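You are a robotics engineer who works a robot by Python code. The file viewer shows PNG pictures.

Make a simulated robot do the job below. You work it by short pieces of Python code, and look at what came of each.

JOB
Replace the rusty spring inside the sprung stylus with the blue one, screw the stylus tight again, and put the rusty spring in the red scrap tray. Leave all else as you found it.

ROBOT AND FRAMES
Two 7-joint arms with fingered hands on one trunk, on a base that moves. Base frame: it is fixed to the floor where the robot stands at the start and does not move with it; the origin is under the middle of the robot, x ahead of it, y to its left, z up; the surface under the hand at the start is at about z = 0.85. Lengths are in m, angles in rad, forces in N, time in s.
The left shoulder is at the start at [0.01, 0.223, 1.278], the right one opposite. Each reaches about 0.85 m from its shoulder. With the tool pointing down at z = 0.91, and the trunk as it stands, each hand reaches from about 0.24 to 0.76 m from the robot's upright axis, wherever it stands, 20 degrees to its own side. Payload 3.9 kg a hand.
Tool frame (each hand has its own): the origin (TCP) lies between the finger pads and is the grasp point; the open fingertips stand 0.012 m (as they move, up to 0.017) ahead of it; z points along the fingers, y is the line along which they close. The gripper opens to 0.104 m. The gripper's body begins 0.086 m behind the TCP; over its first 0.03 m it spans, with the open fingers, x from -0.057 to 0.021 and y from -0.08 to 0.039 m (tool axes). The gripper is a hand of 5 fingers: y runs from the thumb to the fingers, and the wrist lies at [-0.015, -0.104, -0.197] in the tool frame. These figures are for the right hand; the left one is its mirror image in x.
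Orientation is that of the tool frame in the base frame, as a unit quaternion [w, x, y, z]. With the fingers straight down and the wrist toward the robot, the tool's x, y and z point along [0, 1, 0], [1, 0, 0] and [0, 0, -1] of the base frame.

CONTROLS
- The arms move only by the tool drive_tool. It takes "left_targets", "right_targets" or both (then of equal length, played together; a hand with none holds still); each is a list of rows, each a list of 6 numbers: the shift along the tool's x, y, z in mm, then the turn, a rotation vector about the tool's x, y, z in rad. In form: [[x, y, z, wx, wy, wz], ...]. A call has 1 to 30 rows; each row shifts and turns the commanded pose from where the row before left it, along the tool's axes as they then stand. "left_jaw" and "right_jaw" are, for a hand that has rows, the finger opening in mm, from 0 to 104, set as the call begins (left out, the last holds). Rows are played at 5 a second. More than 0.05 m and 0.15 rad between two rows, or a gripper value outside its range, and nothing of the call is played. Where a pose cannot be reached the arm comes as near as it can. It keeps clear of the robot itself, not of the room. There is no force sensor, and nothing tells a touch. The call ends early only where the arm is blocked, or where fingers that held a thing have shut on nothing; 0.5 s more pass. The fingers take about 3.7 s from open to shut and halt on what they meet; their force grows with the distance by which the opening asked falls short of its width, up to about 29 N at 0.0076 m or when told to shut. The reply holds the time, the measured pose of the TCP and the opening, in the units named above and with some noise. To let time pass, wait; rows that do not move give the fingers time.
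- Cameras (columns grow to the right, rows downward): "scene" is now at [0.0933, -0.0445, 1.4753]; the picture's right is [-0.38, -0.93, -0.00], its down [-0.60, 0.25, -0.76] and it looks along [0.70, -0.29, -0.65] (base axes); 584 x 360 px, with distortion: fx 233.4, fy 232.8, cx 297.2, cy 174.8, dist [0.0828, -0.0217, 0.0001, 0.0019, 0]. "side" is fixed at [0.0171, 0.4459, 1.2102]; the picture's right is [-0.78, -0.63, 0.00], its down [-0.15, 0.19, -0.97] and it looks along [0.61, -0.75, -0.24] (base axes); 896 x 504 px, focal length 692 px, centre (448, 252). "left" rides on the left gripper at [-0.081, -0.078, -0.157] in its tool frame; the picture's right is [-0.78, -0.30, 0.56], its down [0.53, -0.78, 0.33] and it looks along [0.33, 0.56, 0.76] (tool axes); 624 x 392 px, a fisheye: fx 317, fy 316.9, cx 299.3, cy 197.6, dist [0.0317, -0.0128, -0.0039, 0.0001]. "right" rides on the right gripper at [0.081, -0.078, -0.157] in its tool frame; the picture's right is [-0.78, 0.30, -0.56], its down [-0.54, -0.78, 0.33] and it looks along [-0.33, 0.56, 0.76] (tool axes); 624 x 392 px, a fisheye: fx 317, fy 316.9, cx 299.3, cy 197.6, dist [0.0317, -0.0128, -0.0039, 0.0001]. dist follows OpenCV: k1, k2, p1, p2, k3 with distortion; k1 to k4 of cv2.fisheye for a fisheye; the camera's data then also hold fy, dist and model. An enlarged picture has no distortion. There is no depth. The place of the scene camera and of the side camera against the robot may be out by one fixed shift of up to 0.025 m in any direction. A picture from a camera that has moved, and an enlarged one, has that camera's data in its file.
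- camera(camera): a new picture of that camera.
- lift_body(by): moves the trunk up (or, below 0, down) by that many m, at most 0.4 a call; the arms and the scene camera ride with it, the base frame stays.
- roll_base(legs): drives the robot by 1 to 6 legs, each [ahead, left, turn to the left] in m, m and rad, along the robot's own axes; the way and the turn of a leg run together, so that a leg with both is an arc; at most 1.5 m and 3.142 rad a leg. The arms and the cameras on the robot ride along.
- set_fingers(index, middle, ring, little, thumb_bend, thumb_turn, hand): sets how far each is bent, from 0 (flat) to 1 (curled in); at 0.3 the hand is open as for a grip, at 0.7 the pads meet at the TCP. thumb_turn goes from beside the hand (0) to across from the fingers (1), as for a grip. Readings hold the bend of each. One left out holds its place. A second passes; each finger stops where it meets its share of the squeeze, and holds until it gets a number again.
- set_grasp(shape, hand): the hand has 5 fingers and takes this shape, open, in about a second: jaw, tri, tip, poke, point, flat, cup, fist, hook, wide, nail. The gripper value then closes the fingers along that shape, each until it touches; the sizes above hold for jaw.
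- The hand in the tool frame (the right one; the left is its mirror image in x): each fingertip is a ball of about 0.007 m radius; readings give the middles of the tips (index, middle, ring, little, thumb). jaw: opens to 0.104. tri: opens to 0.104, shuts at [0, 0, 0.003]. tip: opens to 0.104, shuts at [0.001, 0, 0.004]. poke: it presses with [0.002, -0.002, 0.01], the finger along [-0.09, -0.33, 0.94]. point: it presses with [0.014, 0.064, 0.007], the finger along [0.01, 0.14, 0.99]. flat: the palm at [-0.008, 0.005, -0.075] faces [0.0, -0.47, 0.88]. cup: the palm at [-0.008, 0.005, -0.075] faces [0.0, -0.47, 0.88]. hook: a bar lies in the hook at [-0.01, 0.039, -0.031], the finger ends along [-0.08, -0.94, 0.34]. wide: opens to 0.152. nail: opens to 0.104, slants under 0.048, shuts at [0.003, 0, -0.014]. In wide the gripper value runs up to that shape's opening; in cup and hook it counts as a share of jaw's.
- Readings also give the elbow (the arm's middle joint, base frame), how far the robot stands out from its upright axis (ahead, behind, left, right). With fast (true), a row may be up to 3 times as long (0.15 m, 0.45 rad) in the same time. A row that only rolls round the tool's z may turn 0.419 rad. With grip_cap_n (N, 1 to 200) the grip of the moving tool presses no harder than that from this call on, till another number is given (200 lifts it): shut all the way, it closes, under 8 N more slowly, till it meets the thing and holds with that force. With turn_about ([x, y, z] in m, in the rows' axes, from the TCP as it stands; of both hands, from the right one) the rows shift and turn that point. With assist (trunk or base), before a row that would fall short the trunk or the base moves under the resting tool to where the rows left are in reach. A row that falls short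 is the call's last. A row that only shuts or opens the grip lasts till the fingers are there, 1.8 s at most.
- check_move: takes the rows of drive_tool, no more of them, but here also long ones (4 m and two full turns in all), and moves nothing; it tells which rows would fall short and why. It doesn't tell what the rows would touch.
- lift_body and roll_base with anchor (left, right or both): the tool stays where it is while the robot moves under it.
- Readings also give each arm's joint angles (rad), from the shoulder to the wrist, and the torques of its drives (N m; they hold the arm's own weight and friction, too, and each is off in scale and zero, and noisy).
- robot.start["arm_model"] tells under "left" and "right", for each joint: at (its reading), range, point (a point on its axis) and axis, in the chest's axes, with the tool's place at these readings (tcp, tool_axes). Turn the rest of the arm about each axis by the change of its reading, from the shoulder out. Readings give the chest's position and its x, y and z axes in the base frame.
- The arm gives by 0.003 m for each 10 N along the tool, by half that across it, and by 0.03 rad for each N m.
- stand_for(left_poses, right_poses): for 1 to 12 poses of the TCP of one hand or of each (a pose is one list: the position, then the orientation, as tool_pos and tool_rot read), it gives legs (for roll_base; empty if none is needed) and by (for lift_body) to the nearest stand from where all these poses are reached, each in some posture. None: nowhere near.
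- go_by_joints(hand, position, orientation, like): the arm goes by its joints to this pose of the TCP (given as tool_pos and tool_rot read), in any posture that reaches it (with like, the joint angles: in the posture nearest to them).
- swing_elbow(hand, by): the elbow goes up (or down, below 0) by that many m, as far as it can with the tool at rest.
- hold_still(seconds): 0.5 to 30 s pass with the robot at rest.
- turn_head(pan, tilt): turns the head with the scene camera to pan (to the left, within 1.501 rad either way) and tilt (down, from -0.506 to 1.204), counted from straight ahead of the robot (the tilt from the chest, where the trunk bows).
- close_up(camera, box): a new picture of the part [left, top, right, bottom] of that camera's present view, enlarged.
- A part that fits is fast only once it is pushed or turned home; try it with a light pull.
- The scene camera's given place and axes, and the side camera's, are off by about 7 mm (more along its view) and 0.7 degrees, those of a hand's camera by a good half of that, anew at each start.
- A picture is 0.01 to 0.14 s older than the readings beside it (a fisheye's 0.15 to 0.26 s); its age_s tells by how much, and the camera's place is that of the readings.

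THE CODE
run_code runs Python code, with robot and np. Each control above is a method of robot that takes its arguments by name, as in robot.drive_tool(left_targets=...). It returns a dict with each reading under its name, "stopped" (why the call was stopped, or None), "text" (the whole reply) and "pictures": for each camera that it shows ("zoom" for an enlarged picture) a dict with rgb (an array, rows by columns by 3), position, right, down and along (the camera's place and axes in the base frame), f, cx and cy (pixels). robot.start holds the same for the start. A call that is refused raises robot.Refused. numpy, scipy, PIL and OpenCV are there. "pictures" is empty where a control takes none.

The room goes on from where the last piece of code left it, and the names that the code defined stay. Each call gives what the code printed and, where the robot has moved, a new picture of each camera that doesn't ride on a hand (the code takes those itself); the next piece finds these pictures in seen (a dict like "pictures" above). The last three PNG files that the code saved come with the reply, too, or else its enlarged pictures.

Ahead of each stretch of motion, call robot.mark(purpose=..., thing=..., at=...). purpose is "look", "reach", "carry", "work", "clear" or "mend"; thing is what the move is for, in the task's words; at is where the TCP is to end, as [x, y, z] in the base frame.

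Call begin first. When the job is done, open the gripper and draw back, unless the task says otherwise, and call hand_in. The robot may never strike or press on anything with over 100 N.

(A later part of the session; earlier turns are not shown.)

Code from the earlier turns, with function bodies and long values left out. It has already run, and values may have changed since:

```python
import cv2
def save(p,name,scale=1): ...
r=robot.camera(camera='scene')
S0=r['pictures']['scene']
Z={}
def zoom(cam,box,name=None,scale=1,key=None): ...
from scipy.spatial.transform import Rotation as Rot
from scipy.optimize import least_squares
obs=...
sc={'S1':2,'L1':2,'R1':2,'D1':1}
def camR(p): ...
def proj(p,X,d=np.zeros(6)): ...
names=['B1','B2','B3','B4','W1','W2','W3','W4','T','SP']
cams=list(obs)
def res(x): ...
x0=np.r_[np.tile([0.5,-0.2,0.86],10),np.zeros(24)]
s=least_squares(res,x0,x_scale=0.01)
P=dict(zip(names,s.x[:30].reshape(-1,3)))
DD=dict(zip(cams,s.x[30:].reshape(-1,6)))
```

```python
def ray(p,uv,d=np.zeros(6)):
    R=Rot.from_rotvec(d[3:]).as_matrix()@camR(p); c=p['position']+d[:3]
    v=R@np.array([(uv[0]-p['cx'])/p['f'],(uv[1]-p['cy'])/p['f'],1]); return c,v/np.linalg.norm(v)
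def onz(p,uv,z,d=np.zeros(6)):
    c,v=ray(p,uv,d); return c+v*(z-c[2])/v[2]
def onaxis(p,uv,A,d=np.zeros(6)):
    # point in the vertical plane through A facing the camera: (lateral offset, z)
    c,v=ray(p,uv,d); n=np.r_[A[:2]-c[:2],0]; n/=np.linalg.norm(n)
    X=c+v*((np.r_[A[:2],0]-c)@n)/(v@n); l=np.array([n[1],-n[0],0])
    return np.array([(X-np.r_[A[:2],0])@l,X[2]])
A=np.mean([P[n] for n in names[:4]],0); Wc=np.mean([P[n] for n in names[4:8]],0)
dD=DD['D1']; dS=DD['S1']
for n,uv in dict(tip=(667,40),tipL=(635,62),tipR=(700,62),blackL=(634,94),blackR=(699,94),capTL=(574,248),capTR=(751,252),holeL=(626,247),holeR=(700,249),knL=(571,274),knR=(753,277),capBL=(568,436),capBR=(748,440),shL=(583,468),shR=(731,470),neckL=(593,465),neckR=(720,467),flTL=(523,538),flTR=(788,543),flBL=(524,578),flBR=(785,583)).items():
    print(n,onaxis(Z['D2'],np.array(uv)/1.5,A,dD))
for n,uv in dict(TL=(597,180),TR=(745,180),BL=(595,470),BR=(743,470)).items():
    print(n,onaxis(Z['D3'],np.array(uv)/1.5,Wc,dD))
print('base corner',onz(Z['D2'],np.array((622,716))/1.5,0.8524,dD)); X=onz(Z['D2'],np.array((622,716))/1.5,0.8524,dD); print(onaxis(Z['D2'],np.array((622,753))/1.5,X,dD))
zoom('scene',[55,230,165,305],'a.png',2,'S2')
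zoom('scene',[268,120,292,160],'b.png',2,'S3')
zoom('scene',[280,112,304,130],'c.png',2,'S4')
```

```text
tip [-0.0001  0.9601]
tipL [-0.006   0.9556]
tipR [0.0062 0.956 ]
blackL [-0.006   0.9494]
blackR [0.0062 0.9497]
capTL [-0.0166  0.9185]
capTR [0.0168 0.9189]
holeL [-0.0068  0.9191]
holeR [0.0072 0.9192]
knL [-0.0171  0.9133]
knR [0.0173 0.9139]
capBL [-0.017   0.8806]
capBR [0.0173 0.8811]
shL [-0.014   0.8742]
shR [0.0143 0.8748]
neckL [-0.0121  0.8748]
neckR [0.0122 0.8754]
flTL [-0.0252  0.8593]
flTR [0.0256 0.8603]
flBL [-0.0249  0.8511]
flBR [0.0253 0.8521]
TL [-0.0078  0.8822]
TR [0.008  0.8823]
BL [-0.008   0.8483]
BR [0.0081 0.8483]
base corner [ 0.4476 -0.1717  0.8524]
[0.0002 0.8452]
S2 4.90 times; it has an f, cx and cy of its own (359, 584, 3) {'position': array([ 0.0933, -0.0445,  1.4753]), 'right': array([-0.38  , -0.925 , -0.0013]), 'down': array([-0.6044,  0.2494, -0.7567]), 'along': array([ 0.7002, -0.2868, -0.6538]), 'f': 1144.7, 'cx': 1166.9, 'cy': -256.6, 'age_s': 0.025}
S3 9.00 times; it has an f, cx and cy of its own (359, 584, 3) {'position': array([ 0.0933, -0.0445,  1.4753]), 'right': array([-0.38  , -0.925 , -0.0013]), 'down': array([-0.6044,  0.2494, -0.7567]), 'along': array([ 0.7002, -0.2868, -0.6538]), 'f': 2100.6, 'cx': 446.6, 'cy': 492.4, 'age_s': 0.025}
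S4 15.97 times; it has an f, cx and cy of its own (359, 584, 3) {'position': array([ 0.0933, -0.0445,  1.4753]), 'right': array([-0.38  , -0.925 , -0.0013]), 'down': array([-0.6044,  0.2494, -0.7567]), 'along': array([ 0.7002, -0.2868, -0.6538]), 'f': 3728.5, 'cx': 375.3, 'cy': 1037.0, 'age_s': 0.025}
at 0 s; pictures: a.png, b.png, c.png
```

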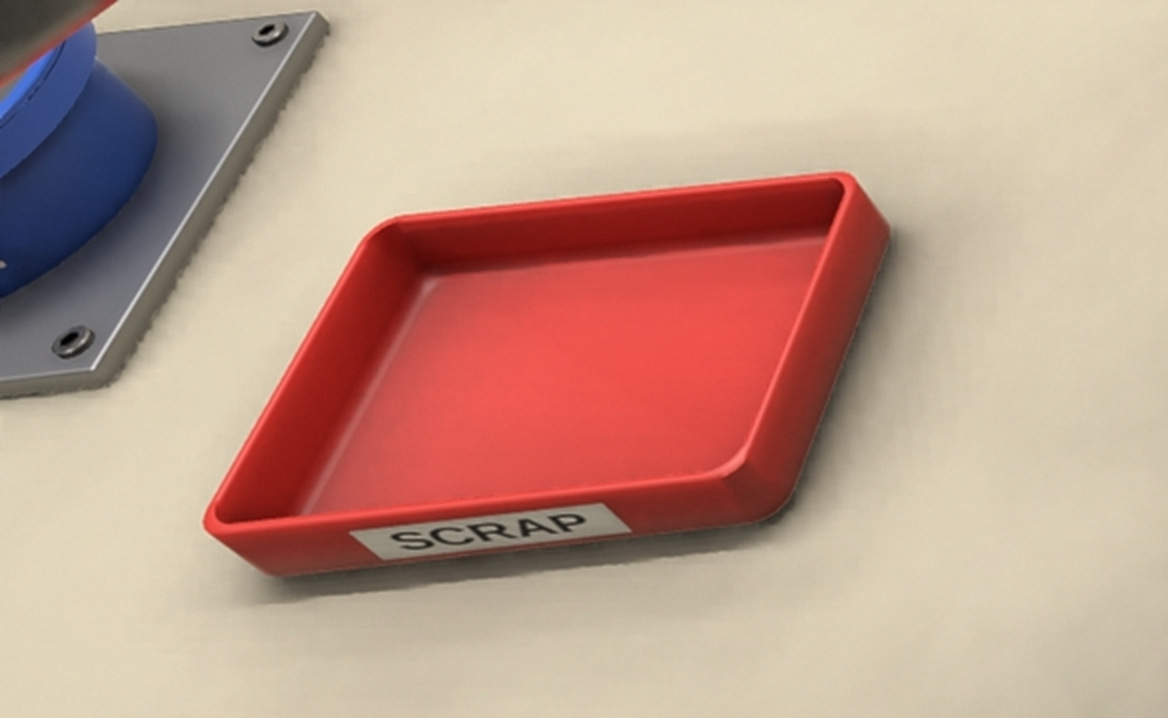

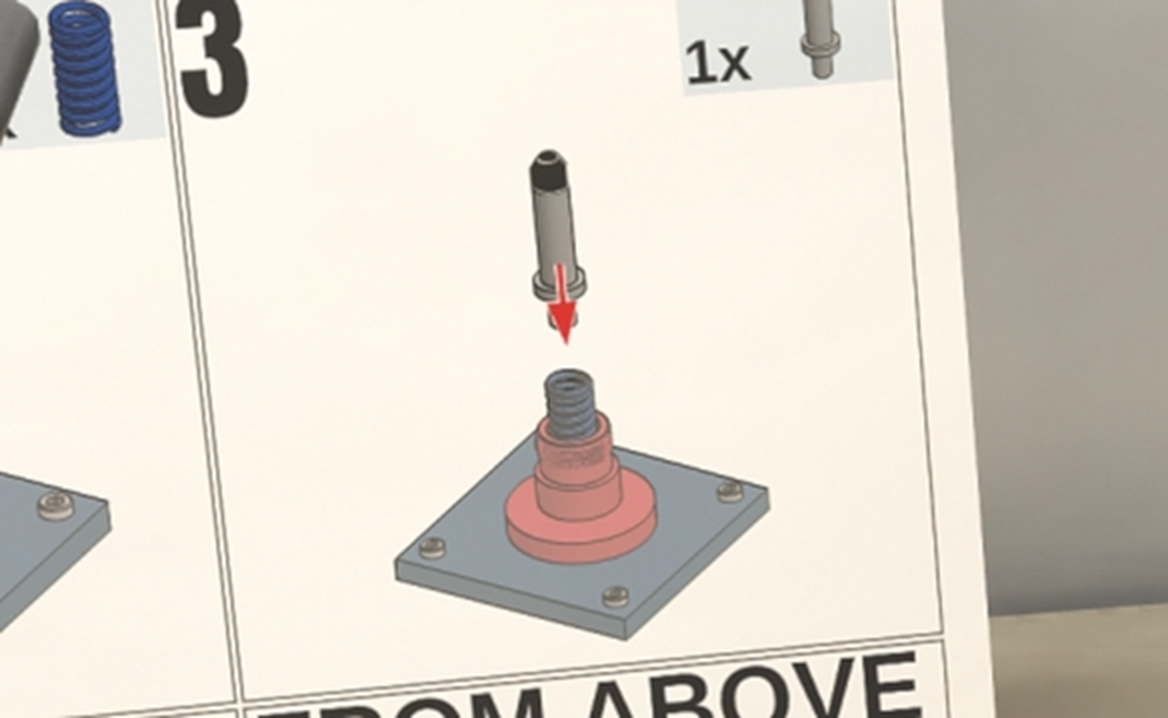

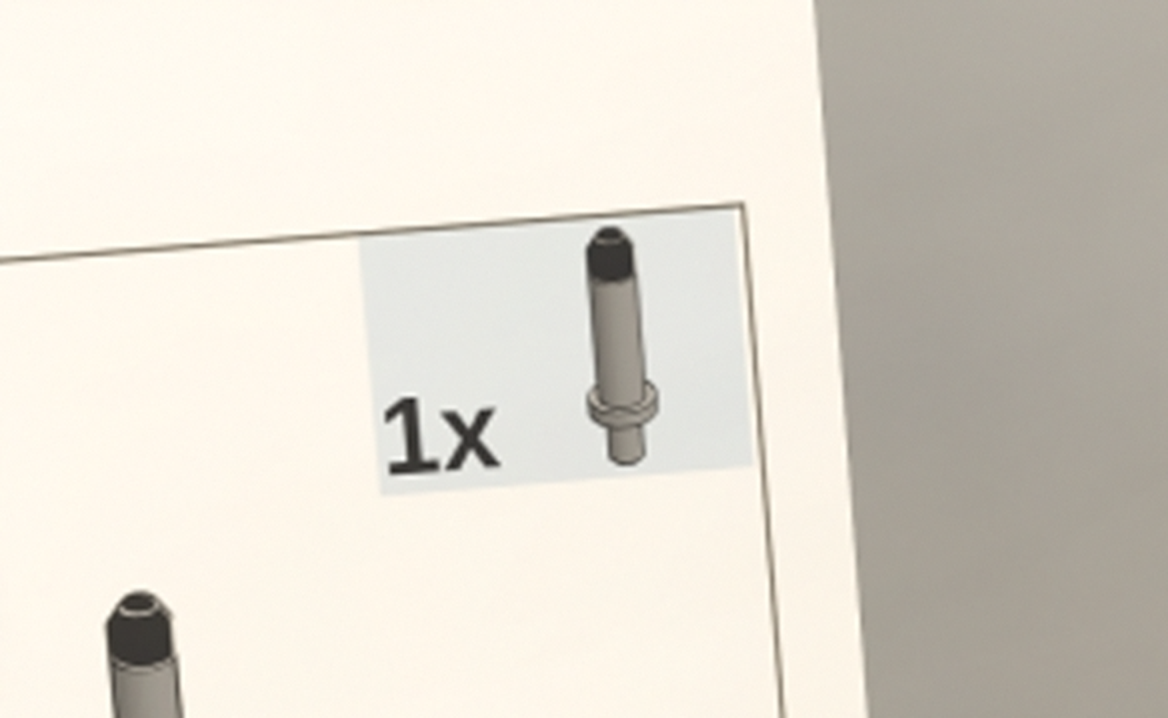

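```python
for uv in [(205,523),(385,218),(850,173),(740,473)]: print(onz(Z['S2'],np.array(uv)/2,0.866,dS))
X=onz(Z['S2'],np.array((889,235))/2,0.844,dS); print(X,onaxis(Z['S2'],np.array((853,180))/2,X,dS))
Rdown=np.array([[0,1,0],[1,0,0],[0,0,-1.]]).T
def Ryaw(deg): return Rot.from_euler('z',deg,degrees=True).as_matrix()@Rdown
def q2R(q): return Rot.from_quat([q[1],q[2],q[3],q[0]]).as_matrix()
def R2q(R): q=Rot.from_matrix(R).as_quat(); return [q[3],q[0],q[1],q[2]]
cmd={h:(np.array(robot.start[h+'_tool_pos']),q2R(robot.start[h+'_tool_rot'])) for h in('left','right')}
def rows_from(start,poses):
    p,R=start; out=[]
    for p2,R2 in poses:
        out.append([float(v) for v in np.r_[R.T@(np.asarray(p2)-p)*1000,Rot.from_matrix(R.T@R2).as_rotvec()]]); p,R=np.asarray(p2),R2
    return out
r=robot.camera(camera='right'); print(r.keys(), r['text'])
g=np.array([0.48,-0.227,0.905])
for sgn in(1,-1):
    poses=[(g+[0,0,0.1],Ryaw(0)),(g,Ryaw(0))]+[(g,Ryaw(sgn*a)) for a in range(10,281,10)]
    r=robot.check_move(right_targets=rows_from(cmd['right'],poses)); print(sgn,r['text'])
for sgn in(1,-1):
    poses=[(g+[0,0,0.1],Ryaw(0)),(g,Ryaw(0))]+[(g,Ryaw(sgn*a)) for a in range(10,281,10)]
    r=robot.check_move(left_targets=rows_from(cmd['left'],poses)); print('L',sgn,r['text'])
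```

```text
[0.5538 0.3484 0.866 ]
[0.6378 0.323  0.866 ]
[0.6026 0.2015 0.866 ]
[0.5152 0.2229 0.866 ]
[0.594  0.1991 0.844 ] [0.0012 0.872 ]
dict_keys(['stopped', 'text', 'taken', 'pictures']) taken
1 right hand would fall short: row 23, 24, 25, 26, 27, 28, 29, 30 (row 23: joint 7 at its end (1 is at the shoulder); short by 0.0 m and 0.052 rad; another posture of the arm reaches the last pose; with assist the robot looks for a place from which the rows are in reach)
right fingertips at the last pose, as now bent (base frame): [[0.496, -0.282, 0.904], [0.479, -0.286, 0.903], [0.462, -0.289, 0.907], [0.447, -0.289, 0.926], [0.469, -0.168, 0.905]]
-1 right hand would fall short: row 13, 14, 15, 16, 17, 18, 19, 20, 21, 22, 23, 24, 25, 26, 27, 28, 29, 30 (row 13: the arm would meet the robot's body; short by 0.0 m and 0.157 rad; another posture of the arm reaches the last pose; with assist the robot looks for a place from which the rows are in reach)
right fingertips at the last pose, as now bent (base frame): [[0.484, -0.168, 0.904], [0.501, -0.17, 0.903], [0.517, -0.173, 0.907], [0.532, -0.177, 0.926], [0.469, -0.284, 0.905]]
L 1 left hand would fall short: row 2, 3, 4, 5, 6, 7, 8, 9, 10, 11, 12, 13, 14, 15, 16, 17, 18, 19, 20, 21, 22, 23, 24, 25, 26, 27, 28 (row 2: the arm would meet the robot's body; short by 0.037 m and 0.0 rad; another posture of the arm reaches the last pose; with assist the robot looks for a place from which the rows are in reach)
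left fingertips at the last pose, as now bent (base frame): [[0.484, -0.285, 0.903], [0.5, -0.283, 0.902], [0.517, -0.281, 0.906], [0.532, -0.275, 0.925], [0.469, -0.169, 0.904]]
L -1 left hand would fall short: row 2, 12, 13, 14, 15, 16, 17, 18, 19, 20, 21, 22, 23, 24, 25, 26, 27, 28, 29, 30 (row 2: the arm would meet the robot's body; short by 0.037 m and 0.0 rad; no clear posture reaches the last pose from here; it does with the base 0.0 m ahead and -0.2 to the left; with assist the robot looks for a place from which the rows are in reach)
left fingertips at the last pose, as now bent (base frame): [[0.495, -0.171, 0.903], [0.479, -0.167, 0.902], [0.462, -0.163, 0.906], [0.447, -0.163, 0.925], [0.469, -0.285, 0.904]]
at 0 s; pictures: scene, side
```

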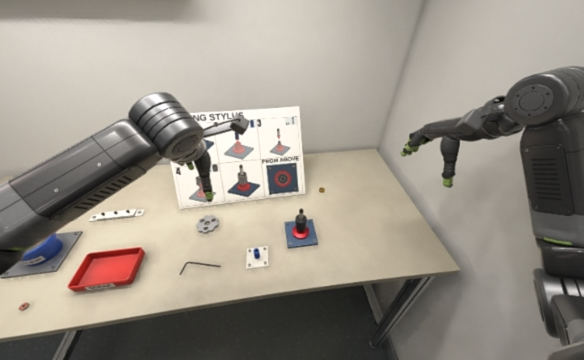

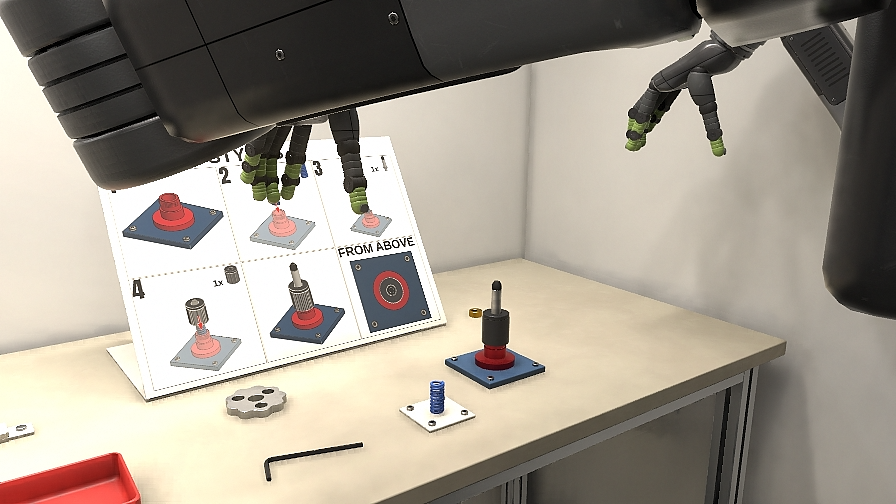

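```python
def undist(p,uv):
    K=np.array([[p['f'],0,p['cx']],[0,p.get('fy',p['f']),p['cy']],[0,0,1]])
    a=np.array(uv,float).reshape(1,1,2)
    if p.get('model')=='fisheye': n=cv2.fisheye.undistortPoints(a,K,np.array(p['dist']))[0,0]
    elif 'dist' in p: n=cv2.undistortPoints(a,K,np.array(p['dist']))[0,0]
    else: return np.array(uv,float)
    return n*p['f']+[p['cx'],p['cy']]
def tri(rays):
    M=np.zeros((3,3)); b=np.zeros(3)
    for c,v in rays: Q=np.eye(3)-np.outer(v,v); M+=Q; b+=Q@c
    X=np.linalg.solve(M,b); return X,[round(float(np.linalg.norm(np.cross(X-c,v))),4) for c,v in rays]
D0=robot.start['pictures']['side']
def sS(uv): return ray(S0,undist(S0,np.array(uv)/2),dS)
def sD(uv): return ray(D0,uv,dD)
print('board BR',tri([sS((611,387)),sD((445,321))]))
print('board TR',tri([sS((598,212)),sD((388,136))]))
print('board BL',tri([sS((360,417)),sD((147,398))]))
print('table FR',tri([sS((919,540)),sD((786,343))]))
print('table BR',tri([sS((751,298)),sD((522,259))]))
print('table front',onz(S0,undist(S0,(0,340)),0.844,dS))
for uv in [(790,716),(745,590)]: print('floor/wall',onz(S0,undist(S0,np.array(uv)/2),0.0,dS))
print('corner',tri([sS((760,290)),sD((528,250))]))
for n,uv in dict(knob=(415,447),brass=(643,380),key1=(440,532),key2=(375,526),key3=(361,548)).items(): print(n,onz(S0,undist(S0,np.array(uv)/2),0.848,dS))
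zoom('scene',[330,200,584,360],'a.png',2,'S5')
```

```text
board BR (array([ 0.6272, -0.3095,  0.8505]), [0.0018, 0.0018])
board TR (array([ 0.777 , -0.3463,  1.1128]), [0.0008, 0.0008])
board BL (array([0.7239, 0.1036, 0.8504]), [0.0006, 0.0006])
table FR (array([ 0.2204, -0.5744,  0.8411]), [0.0003, 0.0003])
table BR (array([ 0.7626, -0.7193,  0.844 ]), [0.0014, 0.0014])
table front [0.4929 0.4612 0.844 ]
floor/wall [ 0.1899 -0.6123  0.    ]
floor/wall [ 0.4647 -0.6915  0.    ]
corner (array([ 0.7623, -0.7393,  0.8598]), [0.0021, 0.0021])
knob [0.6278 0.0294 0.848 ]
brass [ 0.6209 -0.3726  0.848 ]
key1 [0.4697 0.015  0.848 ]
key2 [0.5137 0.0936 0.848 ]
key3 [0.489  0.1116 0.848 ]
S5 2.32 times; it has an f, cx and cy of its own (359, 584, 3) {'position': array([ 0.0933, -0.0445,  1.4753]), 'right': array([-0.38  , -0.925 , -0.0013]), 'down': array([-0.6044,  0.2494, -0.7567]), 'along': array([ 0.7002, -0.2868, -0.6538]), 'f': 542.4, 'cx': -53.4, 'cy': -54.6, 'age_s': 0.025}
at 0 s; pictures: a.png
```

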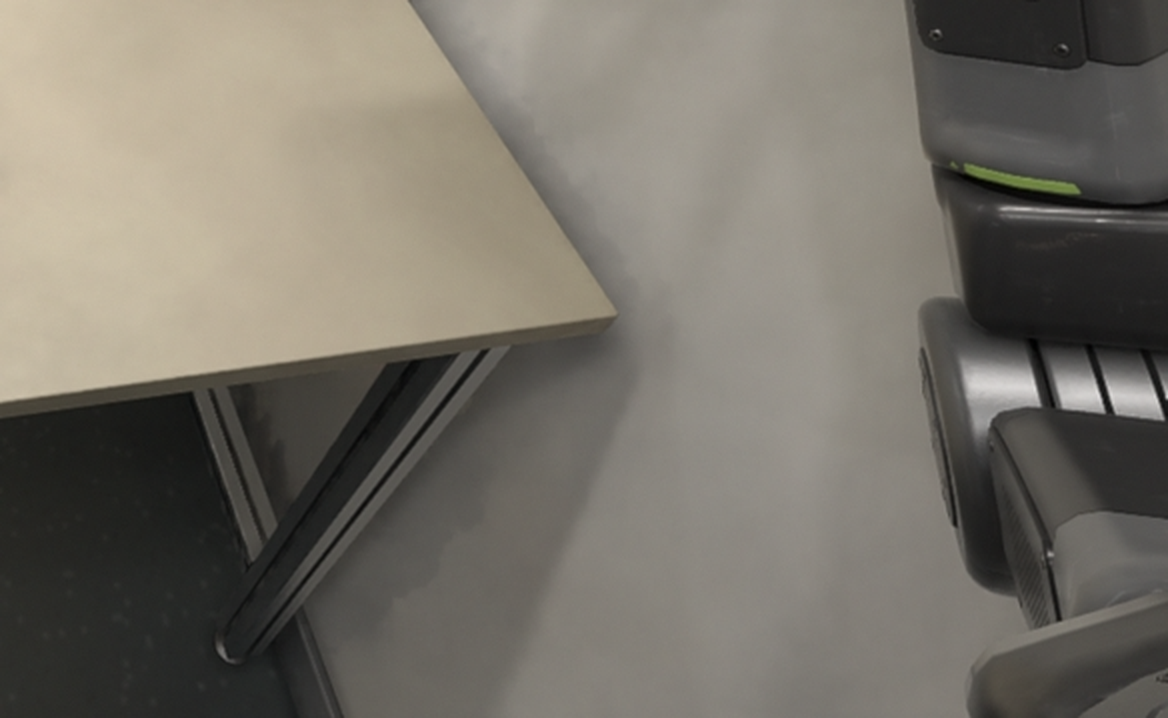

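```python
from scipy.spatial.transform import Slerp
from scipy.interpolate import CubicSpline
last={}
def show(r,h):
    R=q2R(r[h+'_tool_rot']); p=np.array(r[h+'_tool_pos'])
    print(h,'t',r['clock'],'stop',r['stopped'],'pos',p,'err mm',np.round((p-cmd[h][0])*1000,1),'rot err',np.round(Rot.from_matrix(R@cmd[h][1].T).as_rotvec(),4),'w',r[h+'_width'])
    print('  tips',np.round(np.array(r[h+'_fingertips'])[[0,1,4]]*1000,1).tolist(),'elbow',r[h+'_elbow'])
    print('  q',r[h+'_joint angles'],'tau',r[h+'_joint torques'],'chest',r['chest position'])
LOG=[]
def drive(quiet=False,**kw):
    global last
    args={}; hs=[]
    for h in('left','right'):
        if kw.get(h) is not None:
            args[h+'_targets']=rows_from(cmd[h],kw[h]); hs.append(h)
    for k,v in kw.items():
        if k not in('left','right') and v is not None: args[k]=v
    r=robot.drive_tool(**args)
    for h in hs: cmd[h]=(np.array(kw[h][-1][0],float),kw[h][-1][1])
    last=r; LOG.append(({k:v for k,v in r.items() if k!='pictures'},dict(cmd)))
    if r['stopped']: print('STOPPED',r['text'])
    if not quiet:
        for h in hs: show(r,h)
    return r
def ease(n,ramp=0.3):
    t=(np.arange(n)+.5)/n; v=np.minimum(1,np.minimum(t,1-t)/ramp); s=np.cumsum(v); return s/s[-1]
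def path(start,pts,R2=None,n=None,step=0.035,astep=0.125,rad=0.03,rwin=(0,1)):
    # polyline with rounded corners, eased in time
    p0,R0=start; R2=R0 if R2 is None else R2
    V=[np.array(p0,float)]+[np.array(p,float) for p in pts]; D=[V[0]]
    for i in range(1,len(V)-1):
        a,b,c=V[i-1:i+2]; la,lc=np.linalg.norm(b-a),np.linalg.norm(c-b)
        ra=min(rad,la/2); rc=min(rad*1.5,lc/2); a2=b+(a-b)*ra/la; c2=b+(c-b)*rc/lc
        D+=[(1-t)**2*a2+2*t*(1-t)*b+t*t*c2 for t in np.linspace(0,1,15)]
    D.append(V[-1]); D=np.array(D); L=np.r_[0,np.cumsum(np.linalg.norm(np.diff(D,axis=0),axis=1)+1e-12)]
    w=Rot.from_matrix(R0.T@R2).as_rotvec(); ang=np.linalg.norm(w)/(rwin[1]-rwin[0])
    if n is None: n=max(2,int(np.ceil(max(L[-1]/step,ang/astep)/0.7)))
    out=[]
    for s in ease(n):
        u=np.clip((s-rwin[0])/(rwin[1]-rwin[0]),0,1)
        out.append((np.array([np.interp(s*L[-1],L,D[:,k]) for k in range(3)]),R0@Rot.from_rotvec(w*u).as_matrix()))
    return out
robot.mark(purpose='reach',thing='cap of the sprung stylus',at=[0.48,-0.227,0.905])
r=robot.set_grasp(shape='tri',hand='right'); print(r['text'])
ps=path(cmd['right'],[[0.47,-0.25,1.05],[0.48,-0.227,0.995]],Ryaw(-50))
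print(len(ps),robot.check_move(right_targets=rows_from(cmd['right'],ps))['text'])
r=drive(right=ps,right_jaw=62); print(r['text'],r['pictures'].keys())
p=robot.camera(camera='right')['pictures']['right']; save(p,'a.png',2)
p=robot.camera(camera='left')['pictures']['left']; save(p,'b.png',2)
```

```text
clock: 0.9
left_tool_pos: [0.552, -0.0108, 1.0845]
left_tool_rot: [-0.002, 0.707, 0.707, -0.001]
left_width: 0.1034
left_shape: jaw
left_bend: [0.3, 0.3, 0.3, 0.3, 0.3, 0.97]
left_fingertips: [[-0.0057, 0.0582, 0.0037], [0.0115, 0.0593, 0.0037], [0.028, 0.0599, 0.0001], [0.0428, 0.0566, -0.0188], [0.0003, -0.0596, 0.0018]]
left_joint angles: [1.333, 0.213, -1.229, 1.504, 0.712, -1.581, 1.129]
left_joint torques: [15.29, -1.09, 6.07, 1.49, -0.66, 0.5, 0.16]
left_elbow: [0.3294, 0.271, 1.2091]
right_tool_pos: [0.3728, -0.4777, 1.116]
right_tool_rot: [-0.001, 0.707, 0.707, 0.0]
right_width: 0.1025
right_shape: tri
right_bend: [0.31, 0.3, 0.92, 0.92, 0.3, 0.97]
right_fingertips: [[0.0081, 0.0579, 0.0027], [-0.0097, 0.0588, 0.0042], [-0.0252, -0.0073, -0.0498], [-0.0356, -0.0092, -0.0557], [-0.0003, -0.0583, 0.0019]]
right_joint angles: [0.234, 0.866, 0.541, 2.007, 0.988, -1.84, 0.019]
right_joint torques: [10.03, 17.18, 4.64, 0.74, -0.21, 0.92, 0.1]
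right_elbow: [0.0739, -0.4792, 1.0807]
trunk travel left (down, up): [-0.391, 0.0]
robot x, y, heading: [0.0005, 0.0022, 0.004]
stands out: [0.628, 0.3, 0.342, 0.557]
chest position: [-0.0277, -0.0014, 1.2768]
chest axes: [[1.0, 0.0, -0.0013], [0.0, 1.0, 0.002], [0.0013, -0.002, 1.0]]
head pan, tilt: [-0.389, 0.71]
13 every row is in reach
right fingertips at the last pose, as now bent (base frame): [[0.523, -0.265, 0.994], [0.51, -0.277, 0.993], [0.455, -0.236, 1.047], [0.446, -0.242, 1.053], [0.441, -0.18, 0.995]]
STOPPED clock: 2.1
left_tool_pos: [0.552, -0.0104, 1.0844]
left_tool_rot: [-0.002, 0.707, 0.707, -0.001]
left_width: 0.1034
left_shape: jaw
left_bend: [0.3, 0.3, 0.3, 0.3, 0.3, 0.97]
left_fingertips: [[-0.0057, 0.0582, 0.0037], [0.0115, 0.0593, 0.0037], [0.028, 0.0599, 0.0001], [0.0428, 0.0566, -0.0188], [0.0003, -0.0596, 0.0018]]
left_joint angles: [1.335, 0.209, -1.229, 1.503, 0.71, -1.581, 1.131]
left_joint torques: [14.8, -1.11, 6.32, 1.95, -0.63, 0.56, 0.13]
left_elbow: [0.3254, 0.2746, 1.2078]
right_tool_pos: [0.381, -0.4574, 1.109]
right_tool_rot: [-0.005, 0.725, 0.689, 0.002]
right_width: 0.0606
right_shape: tri
right_bend: [0.46, 0.45, 0.97, 0.98, 0.48, 1.0]
right_fingertips: [[0.0083, 0.038, 0.004], [-0.009, 0.0388, 0.0041], [-0.0247, -0.0069, -0.0581], [-0.0357, -0.0086, -0.0645], [0.0002, -0.0363, 0.0031]]
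right_joint angles: [0.182, 0.922, 0.466, 2.047, 0.993, -1.756, 0.169]
right_joint torques: [9.2, 15.99, 6.02, 0.28, -0.19, 0.88, 0.15]
right_elbow: [0.0622, -0.4886, 1.0919]
right joints allow a turn about the tool's z of: [1.047, -3.316]
trunk travel left (down, up): [-0.391, 0.0]
robot x, y, heading: [0.0005, 0.0022, 0.004]
stands out: [0.628, 0.299, 0.343, 0.56]
chest position: [-0.0302, -0.0013, 1.2776]
chest axes: [[1.0, -0.0001, -0.0015], [0.0001, 1.0, 0.0004], [0.0015, -0.0004, 1.0]]
head pan, tilt: [-0.389, 0.71]
stopped in row 4 (right hand): the arm was blocked; the commanded pose is now the measured one
right t 2.1 stop stopped in row 4 (right hand): the arm was blocked; the commanded pose is now the measured one pos [ 0.381  -0.4574  1.109 ] err mm [ -99.  -230.4  114. ] rot err [ 0.0111 -0.0003  0.8217] w 0.0606
  tips [[8.3, 38.0, 4.0], [-9.0, 38.8, 4.1], [0.2, -36.3, 3.1]] elbow [0.0622, -0.4886, 1.0919]
  q [0.182, 0.922, 0.466, 2.047, 0.993, -1.756, 0.169] tau [9.2, 15.99, 6.02, 0.28, -0.19, 0.88, 0.15] chest [-0.0302, -0.0013, 1.2776]
clock: 2.1
left_tool_pos: [0.552, -0.0104, 1.0844]
left_tool_rot: [-0.002, 0.707, 0.707, -0.001]
left_width: 0.1034
left_shape: jaw
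left_bend: [0.3, 0.3, 0.3, 0.3, 0.3, 0.97]
left_fingertips: [[-0.0057, 0.0582, 0.0037], [0.0115, 0.0593, 0.0037], [0.028, 0.0599, 0.0001], [0.0428, 0.0566, -0.0188], [0.0003, -0.0596, 0.0018]]
left_joint angles: [1.335, 0.209, -1.229, 1.503, 0.71, -1.581, 1.131]
left_joint torques: [14.8, -1.11, 6.32, 1.95, -0.63, 0.56, 0.13]
left_elbow: [0.3254, 0.2746, 1.2078]
right_tool_pos: [0.381, -0.4574, 1.109]
right_tool_rot: [-0.005, 0.725, 0.689, 0.002]
right_width: 0.0606
right_shape: tri
right_bend: [0.46, 0.45, 0.97, 0.98, 0.48, 1.0]
right_fingertips: [[0.0083, 0.038, 0.004], [-0.009, 0.0388, 0.0041], [-0.0247, -0.0069, -0.0581], [-0.0357, -0.0086, -0.0645], [0.0002, -0.0363, 0.0031]]
right_joint angles: [0.182, 0.922, 0.466, 2.047, 0.993, -1.756, 0.169]
right_joint torques: [9.2, 15.99, 6.02, 0.28, -0.19, 0.88, 0.15]
right_elbow: [0.0622, -0.4886, 1.0919]
right joints allow a turn about the tool's z of: [1.047, -3.316]
trunk travel left (down, up): [-0.391, 0.0]
robot x, y, heading: [0.0005, 0.0022, 0.004]
stands out: [0.628, 0.299, 0.343, 0.56]
chest position: [-0.0302, -0.0013, 1.2776]
chest axes: [[1.0, -0.0001, -0.0015], [0.0001, 1.0, 0.0004], [0.0015, -0.0004, 1.0]]
head pan, tilt: [-0.389, 0.71]
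stopped in row 4 (right hand): the arm was blocked; the commanded pose is now the measured one dict_keys([])
at 2 s; pictures: scene, side, a.png, b.png
```

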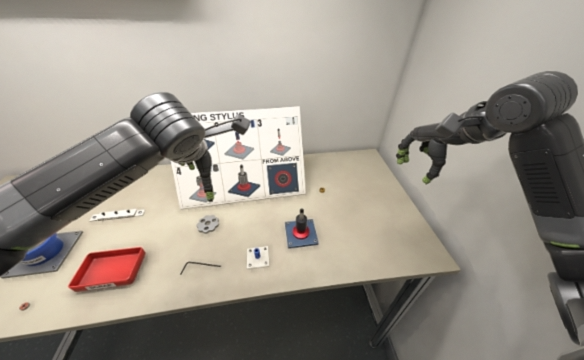

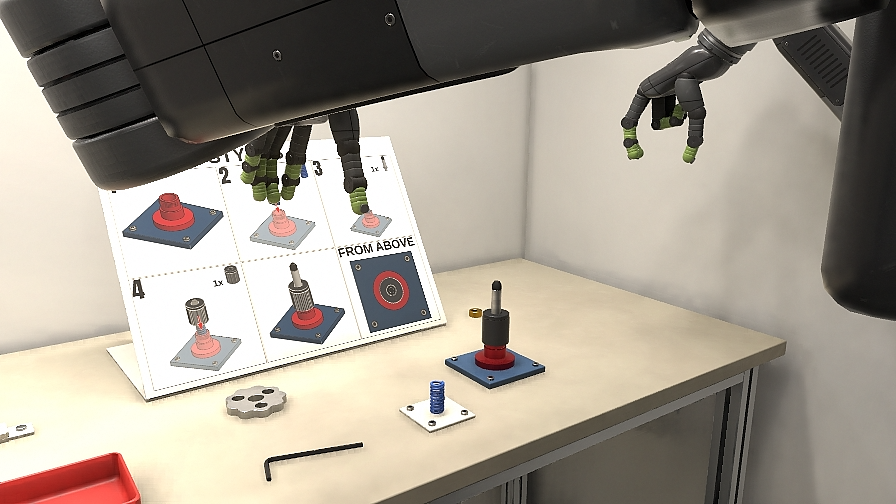

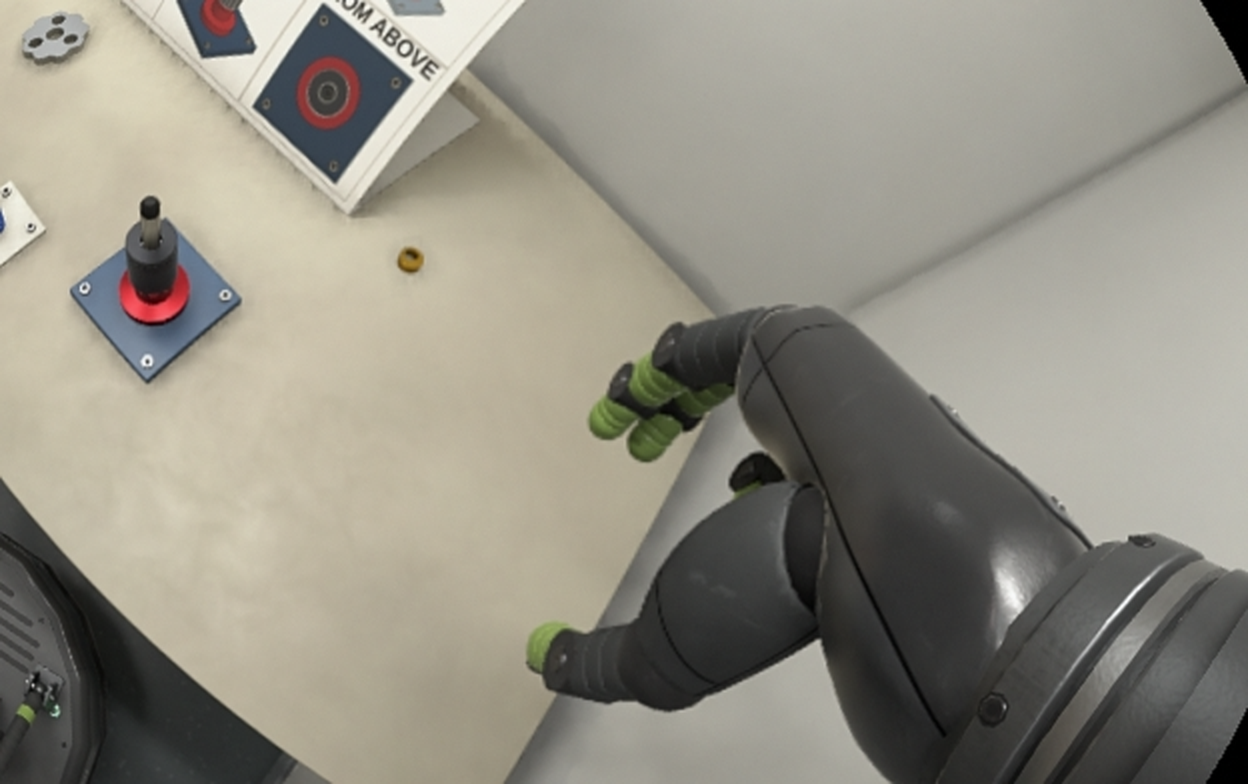

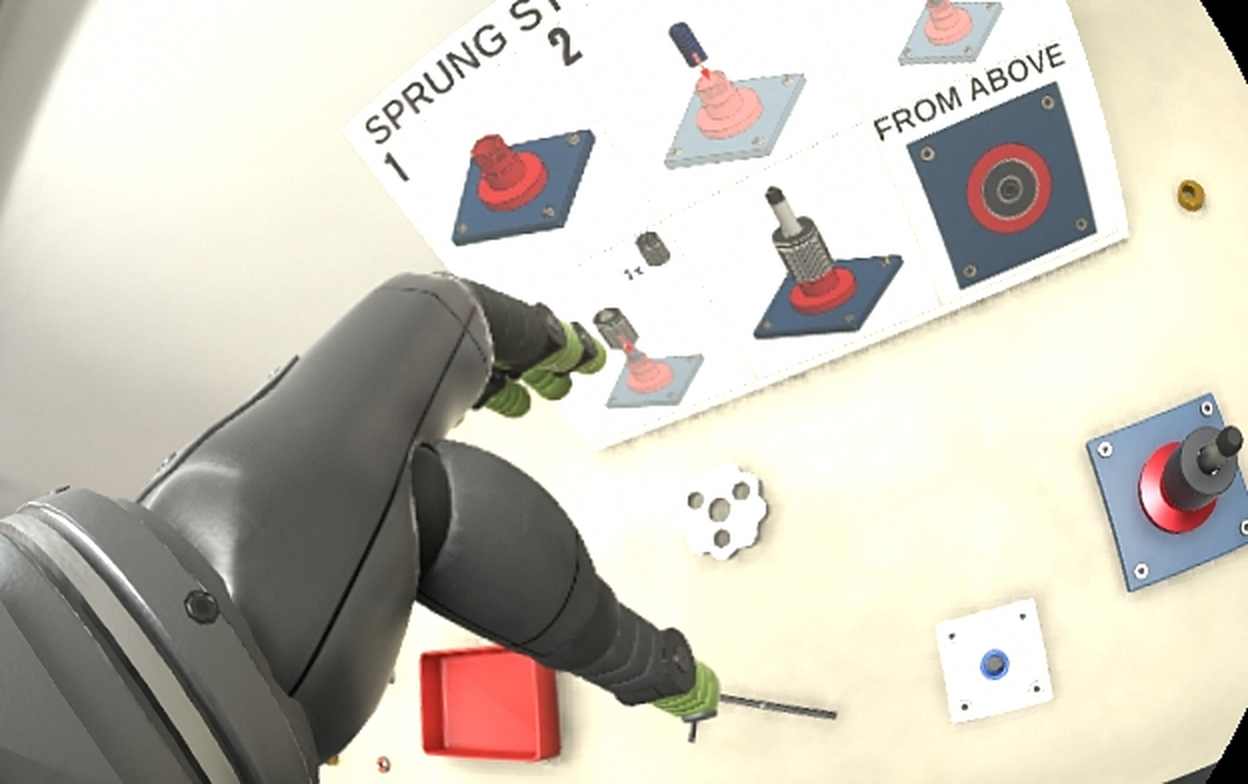

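```python
def sync(r,h): cmd[h]=(np.array(r[h+'_tool_pos']),q2R(r[h+'_tool_rot']))
sync(last,'right')
def drive(quiet=False,**kw):
    global last
    args={}; hs=[]
    for h in('left','right'):
        if kw.get(h) is not None:
            args[h+'_targets']=rows_from(cmd[h],kw[h]); hs.append(h)
    for k,v in kw.items():
        if k not in('left','right') and v is not None: args[k]=v
    r=robot.drive_tool(**args)
    for h in hs: cmd[h]=(np.array(kw[h][-1][0],float),kw[h][-1][1])
    last=r; LOG.append(({k:v for k,v in r.items() if k!='pictures'},dict(cmd)))
    if not quiet or r['stopped']:
        for h in hs: show(r,h)
    if r['stopped']:
        for h in hs: sync(r,h)
        raise RuntimeError('STOPPED '+r['stopped'])
    return r
AM=robot.start['arm_model']
def fk(h,q,r=None):
    r=r or last; m=AM[h]; R=np.eye(3); t=np.zeros(3); pts=[]; axs=[]
    for i in range(7):
        a=np.array(m['axis'][i]); a=a/np.linalg.norm(a); p=np.array(m['point'][i])
        pts.append(R@p+t); axs.append(R@a)
        Ri=Rot.from_rotvec(a*(q[i]-m['at'][i])).as_matrix(); t=t+R@(p-Ri@p); R=R@Ri
    C=np.array(r['chest axes']).T; c=np.array(r['chest position'])
    Rt=C@R@np.array(m['tool_axes']).T; u,s,vt=np.linalg.svd(Rt)
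    return C@(R@np.array(m['tcp'])+t)+c,u@vt,np.array(pts)@C.T+c,np.array(axs)@C.T
q=np.array(last['right_joint angles']); f=fk('right',q); print(f[0],f[2][3],last['right_tool_pos'],last['right_elbow'])
def ik(h,p,R,q0,ez=None):
    rg=np.array(AM[h]['range'])
    def e(q):
        f=fk(h,q); o=[(f[0]-p)*100,Rot.from_matrix(f[1]@R.T).as_rotvec()*30,(q-q0)*0.02]
        if ez is not None: o.append([(f[2][3][2]-ez)*3])
        return np.concatenate(o)
    return least_squares(e,np.clip(q0,rg[:,0]+.02,rg[:,1]-.02),bounds=(rg[:,0],rg[:,1])).x
nW=np.array([0.259,0.966,0])
tgt=np.array([0.48,-0.227,1.0])
for ez in(1.04,1.08,1.12):
    q2=ik('right',tgt,Ryaw(-50),q,ez); print(ez,q2)
    for t in np.linspace(0,1,9):
        f=fk('right',q+(q2-q)*t); print('  ',f[0],f[1][:,2],f[2][3],round(f[2][3]@nW,3))
```

```text
[ 0.3777 -0.4567  1.1115] [ 0.0602 -0.4887  1.0946] [0.381, -0.4574, 1.109] [0.0622, -0.4886, 1.0919]
1.04 [ 0.8973  0.6038 -0.9552  1.8697  0.405  -2.0071  1.6313]
   [ 0.3777 -0.4567  1.1115] [-0.0034  0.0066 -1.    ] [ 0.0602 -0.4887  1.0946] -0.456
   [ 0.3944 -0.425   1.0851] [-0.0768  0.0855 -0.9934] [ 0.0812 -0.4788  1.0878] -0.441
   [ 0.4099 -0.3916  1.0627] [-0.1337  0.1407 -0.981 ] [ 0.1031 -0.4682  1.0834] -0.426
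   [ 0.4241 -0.3579  1.0439] [-0.1715  0.1719 -0.9701] [ 0.1255 -0.4569  1.0818] -0.409
   [ 0.4368 -0.3253  1.0286] [-0.1881  0.1795 -0.9656] [ 0.1481 -0.4451  1.0828] -0.392
   [ 0.4483 -0.295   1.0164] [-0.1813  0.1645 -0.9696] [ 0.1705 -0.4329  1.0866] -0.374
   [ 0.459  -0.2681  1.0074] [-0.1489  0.1282 -0.9805] [ 0.1924 -0.4203  1.0931] -0.356
   [ 0.4694 -0.2453  1.0018] [-0.0889  0.0724 -0.9934] [ 0.2134 -0.4076  1.1022] -0.338
   [ 0.4801 -0.2271  0.9999] [ 0.0002  0.0003 -1.    ] [ 0.2333 -0.3947  1.1138] -0.321
1.08 [ 0.8986  0.6043 -0.9568  1.8698  0.4063 -2.0071  1.6325]
   [ 0.3777 -0.4567  1.1115] [-0.0034  0.0066 -1.    ] [ 0.0602 -0.4887  1.0946] -0.456
   [ 0.3944 -0.4249  1.0851] [-0.0768  0.0856 -0.9934] [ 0.0812 -0.4788  1.0878] -0.441
   [ 0.41   -0.3914  1.0627] [-0.1337  0.1409 -0.981 ] [ 0.1031 -0.4682  1.0835] -0.426
   [ 0.4241 -0.3577  1.044 ] [-0.1716  0.1721 -0.97  ] [ 0.1256 -0.4569  1.0819] -0.409
   [ 0.4369 -0.3251  1.0287] [-0.1883  0.1796 -0.9655] [ 0.1482 -0.4451  1.0829] -0.392
   [ 0.4483 -0.2949  1.0165] [-0.1815  0.1646 -0.9695] [ 0.1706 -0.4329  1.0867] -0.374
   [ 0.459  -0.268   1.0075] [-0.1491  0.1282 -0.9805] [ 0.1925 -0.4204  1.0933] -0.356
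   [ 0.4694 -0.2452  1.0019] [-0.089   0.0724 -0.9934] [ 0.2136 -0.4076  1.1024] -0.338
   [ 0.48   -0.227   0.9999] [ 0.0001  0.0001 -1.    ] [ 0.2334 -0.3949  1.1141] -0.321
1.12 [ 0.9189  0.6154 -0.9848  1.8698  0.4298 -1.9988  1.6544]
   [ 0.3777 -0.4567  1.1115] [-0.0034  0.0066 -1.    ] [ 0.0602 -0.4887  1.0946] -0.456
   [ 0.3948 -0.4239  1.0856] [-0.0766  0.0871 -0.9932] [ 0.0816 -0.479   1.0883] -0.442
   [ 0.4107 -0.3896  1.0635] [-0.1335  0.1434 -0.9806] [ 0.1039 -0.4687  1.0845] -0.426
   [ 0.4249 -0.3552  1.0451] [-0.1716  0.175  -0.9695] [ 0.1267 -0.4577  1.0835] -0.409
   [ 0.4376 -0.3223  1.0299] [-0.1884  0.1827 -0.965 ] [ 0.1496 -0.4463  1.0852] -0.392
   [ 0.4489 -0.2921  1.0177] [-0.1817  0.1674 -0.969 ] [ 0.1722 -0.4344  1.0898] -0.375
   [ 0.4593 -0.2657  1.0085] [-0.1493  0.1304 -0.9801] [ 0.1942 -0.4223  1.097 ] -0.358
   [ 0.4695 -0.2438  1.0024] [-0.0892  0.0736 -0.9933] [ 0.2152 -0.41    1.1069] -0.34
   [ 0.48  -0.227  1.   ] [-0.  0. -1.] [ 0.2351 -0.3977  1.1194] -0.323
at 2 s; pictures: none, as the robot has not moved
```

```python
for ez in(1.12,1.17,1.22):
    qq=q2.copy(); print('ez',ez)
    for yaw in range(-60,201,20):
        qq=ik('right',g,Ryaw(yaw),qq,ez); f=fk('right',qq); print(yaw,np.round(qq,2),f[2][3],round(f[2][3]@nW,3),round(np.linalg.norm(f[0]-g),4))
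q2=ik('right',tgt,Ryaw(-30),q,1.17); print(q2)
for t in np.linspace(0,1,9):
    f=fk('right',q+(q2-q)*t); print('  ',f[0],f[1][:,2],f[2][3],round(f[2][3]@nW,3))
```

```text
ez 1.12
-60 [ 0.95  0.6  -1.28  1.68  0.48 -1.84  1.99] [ 0.2403 -0.3911  1.1198] -0.316 0.0
-40 [ 0.9   0.7  -1.25  1.8   0.41 -1.64  1.7 ] [ 0.217  -0.4193  1.1201] -0.349 0.0
-20 [ 0.82  0.8  -1.18  1.86  0.41 -1.4   1.38] [ 0.1907 -0.4439  1.1201] -0.379 0.0
0 [ 0.74  0.87 -1.07  1.86  0.52 -1.15  0.99] [ 0.1672 -0.4613  1.1201] -0.402 0.0
20 [ 0.69  0.91 -0.97  1.81  0.76 -0.96  0.5 ] [ 0.1538 -0.4697  1.1201] -0.414 0.0
40 [ 0.69  0.9  -0.91  1.7   1.12 -0.9  -0.09] [ 0.155 -0.469  1.12 ] -0.413 0.0
60 [ 0.74  0.86 -0.9   1.55  1.44 -1.   -0.64] [ 0.1698 -0.4595  1.12  ] -0.4 0.0
80 [ 0.81  0.78 -0.9   1.37  1.62 -1.2  -1.09] [ 0.1942 -0.4409  1.12  ] -0.376 0.0
100 [ 0.89  0.67 -0.9   1.19  1.66 -1.45 -1.45] [ 0.2228 -0.413   1.12  ] -0.341 0.0
120 [ 0.95  0.54 -0.86  1.    1.58 -1.7  -1.78] [ 0.2502 -0.3768  1.1201] -0.299 0.0
140 [ 0.98  0.4  -0.78  0.84  1.37 -1.93 -2.12] [ 0.272  -0.3361  1.1202] -0.254 0.0
160 [ 1.07  0.34 -0.95  0.74  1.34 -2.01 -2.44] [ 0.2898 -0.3149  1.1381] -0.229 0.0
180 [ 1.16  0.32 -1.24  0.73  1.42 -2.01 -2.72] [ 0.3019 -0.3058  1.1586] -0.217 0.0
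200 [ 1.21  0.31 -1.41  0.82  1.39 -2.01 -2.97] [ 0.306  -0.3043  1.1682] -0.215 0.0
ez 1.17
-60 [ 1.17  0.62 -1.58  1.68  0.68 -1.73  2.15] [ 0.2631 -0.3975  1.1697] -0.316 0.0
-40 [ 1.13  0.73 -1.56  1.8   0.56 -1.55  1.87] [ 0.241  -0.4262  1.17  ] -0.349 0.0
-20 [ 1.08  0.84 -1.52  1.86  0.5  -1.31  1.56] [ 0.215  -0.4525  1.1701] -0.381 0.0
0 [ 1.02  0.93 -1.44  1.86  0.56 -1.05  1.18] [ 0.1906 -0.4723  1.1701] -0.407 0.0
20 [ 0.97  0.98 -1.36  1.81  0.79 -0.82  0.67] [ 0.1752 -0.4827  1.1701] -0.421 0.0
40 [ 0.96  0.98 -1.31  1.7   1.2  -0.72  0.02] [ 0.1739 -0.4836  1.17  ] -0.422 0.0
60 [ 1.    0.94 -1.3   1.55  1.61 -0.81 -0.63] [ 0.1864 -0.4752  1.1699] -0.411 0.0
80 [ 1.05  0.86 -1.31  1.37  1.86 -1.01 -1.12] [ 0.2091 -0.4576  1.1699] -0.388 0.0
100 [ 1.11  0.75 -1.34  1.19  1.95 -1.26 -1.5 ] [ 0.2364 -0.4312  1.17  ] -0.355 0.0
120 [ 1.15  0.62 -1.35  1.    1.94 -1.5  -1.82] [ 0.2632 -0.3976  1.17  ] -0.316 0.0
140 [ 1.18  0.5  -1.36  0.84  1.85 -1.71 -2.13] [ 0.2849 -0.361   1.1701] -0.275 0.0
160 [ 1.2   0.39 -1.36  0.74  1.7  -1.87 -2.43] [ 0.299  -0.3285  1.1701] -0.24 0.0
180 [ 1.21  0.33 -1.38  0.73  1.54 -1.96 -2.72] [ 0.3055 -0.3088  1.1701] -0.219 0.0
200 [ 1.21  0.31 -1.43  0.82  1.41 -2.   -2.97] [ 0.3066 -0.3046  1.1701] -0.215 0.0
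ez 1.22
-60 [ 1.38  0.6  -1.87  1.68  0.85 -1.6   2.29] [ 0.2834 -0.3906  1.2195] -0.304 0.0
-40 [ 1.37  0.71 -1.87  1.8   0.69 -1.43  2.03] [ 0.2632 -0.4199  1.22  ] -0.337 0.0
-20 [ 1.35  0.82 -1.86  1.86  0.58 -1.21  1.73] [ 0.2387 -0.4481  1.22  ] -0.371 0.0
0 [ 1.32  0.92 -1.82  1.86  0.59 -0.94  1.37] [ 0.2147 -0.4702  1.2201] -0.399 0.0
20 [ 1.29  0.98 -1.78  1.81  0.78 -0.69  0.87] [ 0.1985 -0.4828  1.2201] -0.415 0.0
40 [ 1.28  0.99 -1.74  1.7   1.27 -0.54  0.12] [ 0.1956 -0.4849  1.22  ] -0.418 0.0
60 [ 1.3   0.95 -1.74  1.55  1.83 -0.62 -0.67] [ 0.2063 -0.4768  1.2198] -0.407 0.0
80 [ 1.32  0.87 -1.75  1.37  2.14 -0.84 -1.22] [ 0.2276 -0.4588  1.2199] -0.384 0.0
100 [ 1.35  0.75 -1.79  1.19  2.27 -1.09 -1.61] [ 0.2538 -0.4314  1.2199] -0.351 0.0
120 [ 1.38  0.62 -1.84  1.    2.3  -1.33 -1.92] [ 0.2798 -0.3965  1.2199] -0.311 0.0
140 [ 1.39  0.49 -1.9   0.84  2.28 -1.53 -2.23] [ 0.3009 -0.3582  1.22  ] -0.268 0.0
160 [ 1.41  0.37 -1.96  0.74  2.21 -1.67 -2.51] [ 0.3145 -0.324   1.22  ] -0.232 0.0
180 [ 1.41  0.31 -1.98  0.73  2.06 -1.76 -2.77] [ 0.3207 -0.3033  1.22  ] -0.21 0.0
200 [ 1.41  0.29 -1.94  0.82  1.85 -1.8  -2.98] [ 0.3218 -0.2988  1.2201] -0.205 0.0
[ 1.0708  0.8013 -1.2112  1.9621  0.6001 -1.6809  1.5281]
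   [ 0.3777 -0.4567  1.1115] [-0.0034  0.0066 -1.    ] [ 0.0602 -0.4887  1.0946] -0.456
   [ 0.4023 -0.417   1.095 ] [-0.0423  0.0641 -0.997 ] [ 0.0838 -0.4833  1.0951] -0.445
   [ 0.423  -0.3773  1.0804] [-0.0738  0.1018 -0.9921] [ 0.1071 -0.4777  1.0983] -0.434
   [ 0.4396 -0.3393  1.0667] [-0.0955  0.1209 -0.9881] [ 0.1297 -0.4719  1.1041] -0.422
   [ 0.4524 -0.3047  1.0535] [-0.1052  0.1232 -0.9868] [ 0.1515 -0.466   1.1125] -0.411
   [ 0.4619 -0.2748  1.0401] [-0.1013  0.1105 -0.9887] [ 0.1719 -0.4602  1.1233] -0.4
   [ 0.4691 -0.2511  1.0266] [-0.0826  0.0846 -0.993 ] [ 0.1909 -0.4546  1.1365] -0.39
   [ 0.4748 -0.2349  1.013 ] [-0.0488  0.0471 -0.9977] [ 0.2081 -0.4493  1.1519] -0.38
   [ 0.48  -0.227  1.   ] [-0.  0. -1.] [ 0.2233 -0.4444  1.1692] -0.371
at 2 s; pictures: none, as the robot has not moved
```

```python
def worst_elbow(p,R):
    sh=fk('right',last['right_joint angles'])[2][1]; w=p+R@np.array([-0.015,-0.104,-0.197]); d=np.linalg.norm(w-sh); u=(w-sh)/d
    a=(0.328**2-0.303**2+d*d)/(2*d); rr=np.sqrt(max(0,0.328**2-a*a)); return (sh+a*u)@nW-rr*np.sqrt(1-(u@nW)**2)
q2=ik('right',tgt,Ryaw(-40),q,1.18)
print([round(fk('right',q+(q2-q)*t)[2][3]@nW,3) for t in np.linspace(0,1,9)])
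robot.mark(purpose='reach',thing='cap of the sprung stylus',at=[0.48,-0.227,0.905])
r=robot.go_by_joints(hand='right',position=list(tgt),orientation=[float(v) for v in R2q(Ryaw(-40))],like=[float(v) for v in q2]); last=r
cmd['right']=(tgt.copy(),Ryaw(-40)); show(r,'right')
p=robot.camera(camera='right')['pictures']['right']; save(p,'a.png',2)
p=robot.camera(camera='left')['pictures']['left']; save(p,'b.png',2)
```

```text
[np.float64(-0.456), np.float64(-0.443), np.float64(-0.43), np.float64(-0.417), np.float64(-0.403), np.float64(-0.391), np.float64(-0.378), np.float64(-0.367), np.float64(-0.357)]
right t 6.2 stop None pos [ 0.4788 -0.2271  0.9999] err mm [-1.2 -0.1 -0.1] rot err [0.     0.     0.0028] w 0.0617
  tips [[8.3, 38.0, 4.0], [-8.9, 38.1, 3.9], [0.2, -38.8, 3.4]] elbow [0.241, -0.4328, 1.1783]
  q [1.14, 0.759, -1.288, 1.943, 0.632, -1.792, 1.721] tau [19.28, 3.11, 8.22, 0.53, -0.77, -0.38, 0.13] chest [-0.0271, -0.0017, 1.2778]
at 6 s; pictures: scene, side, a.png, b.png
```

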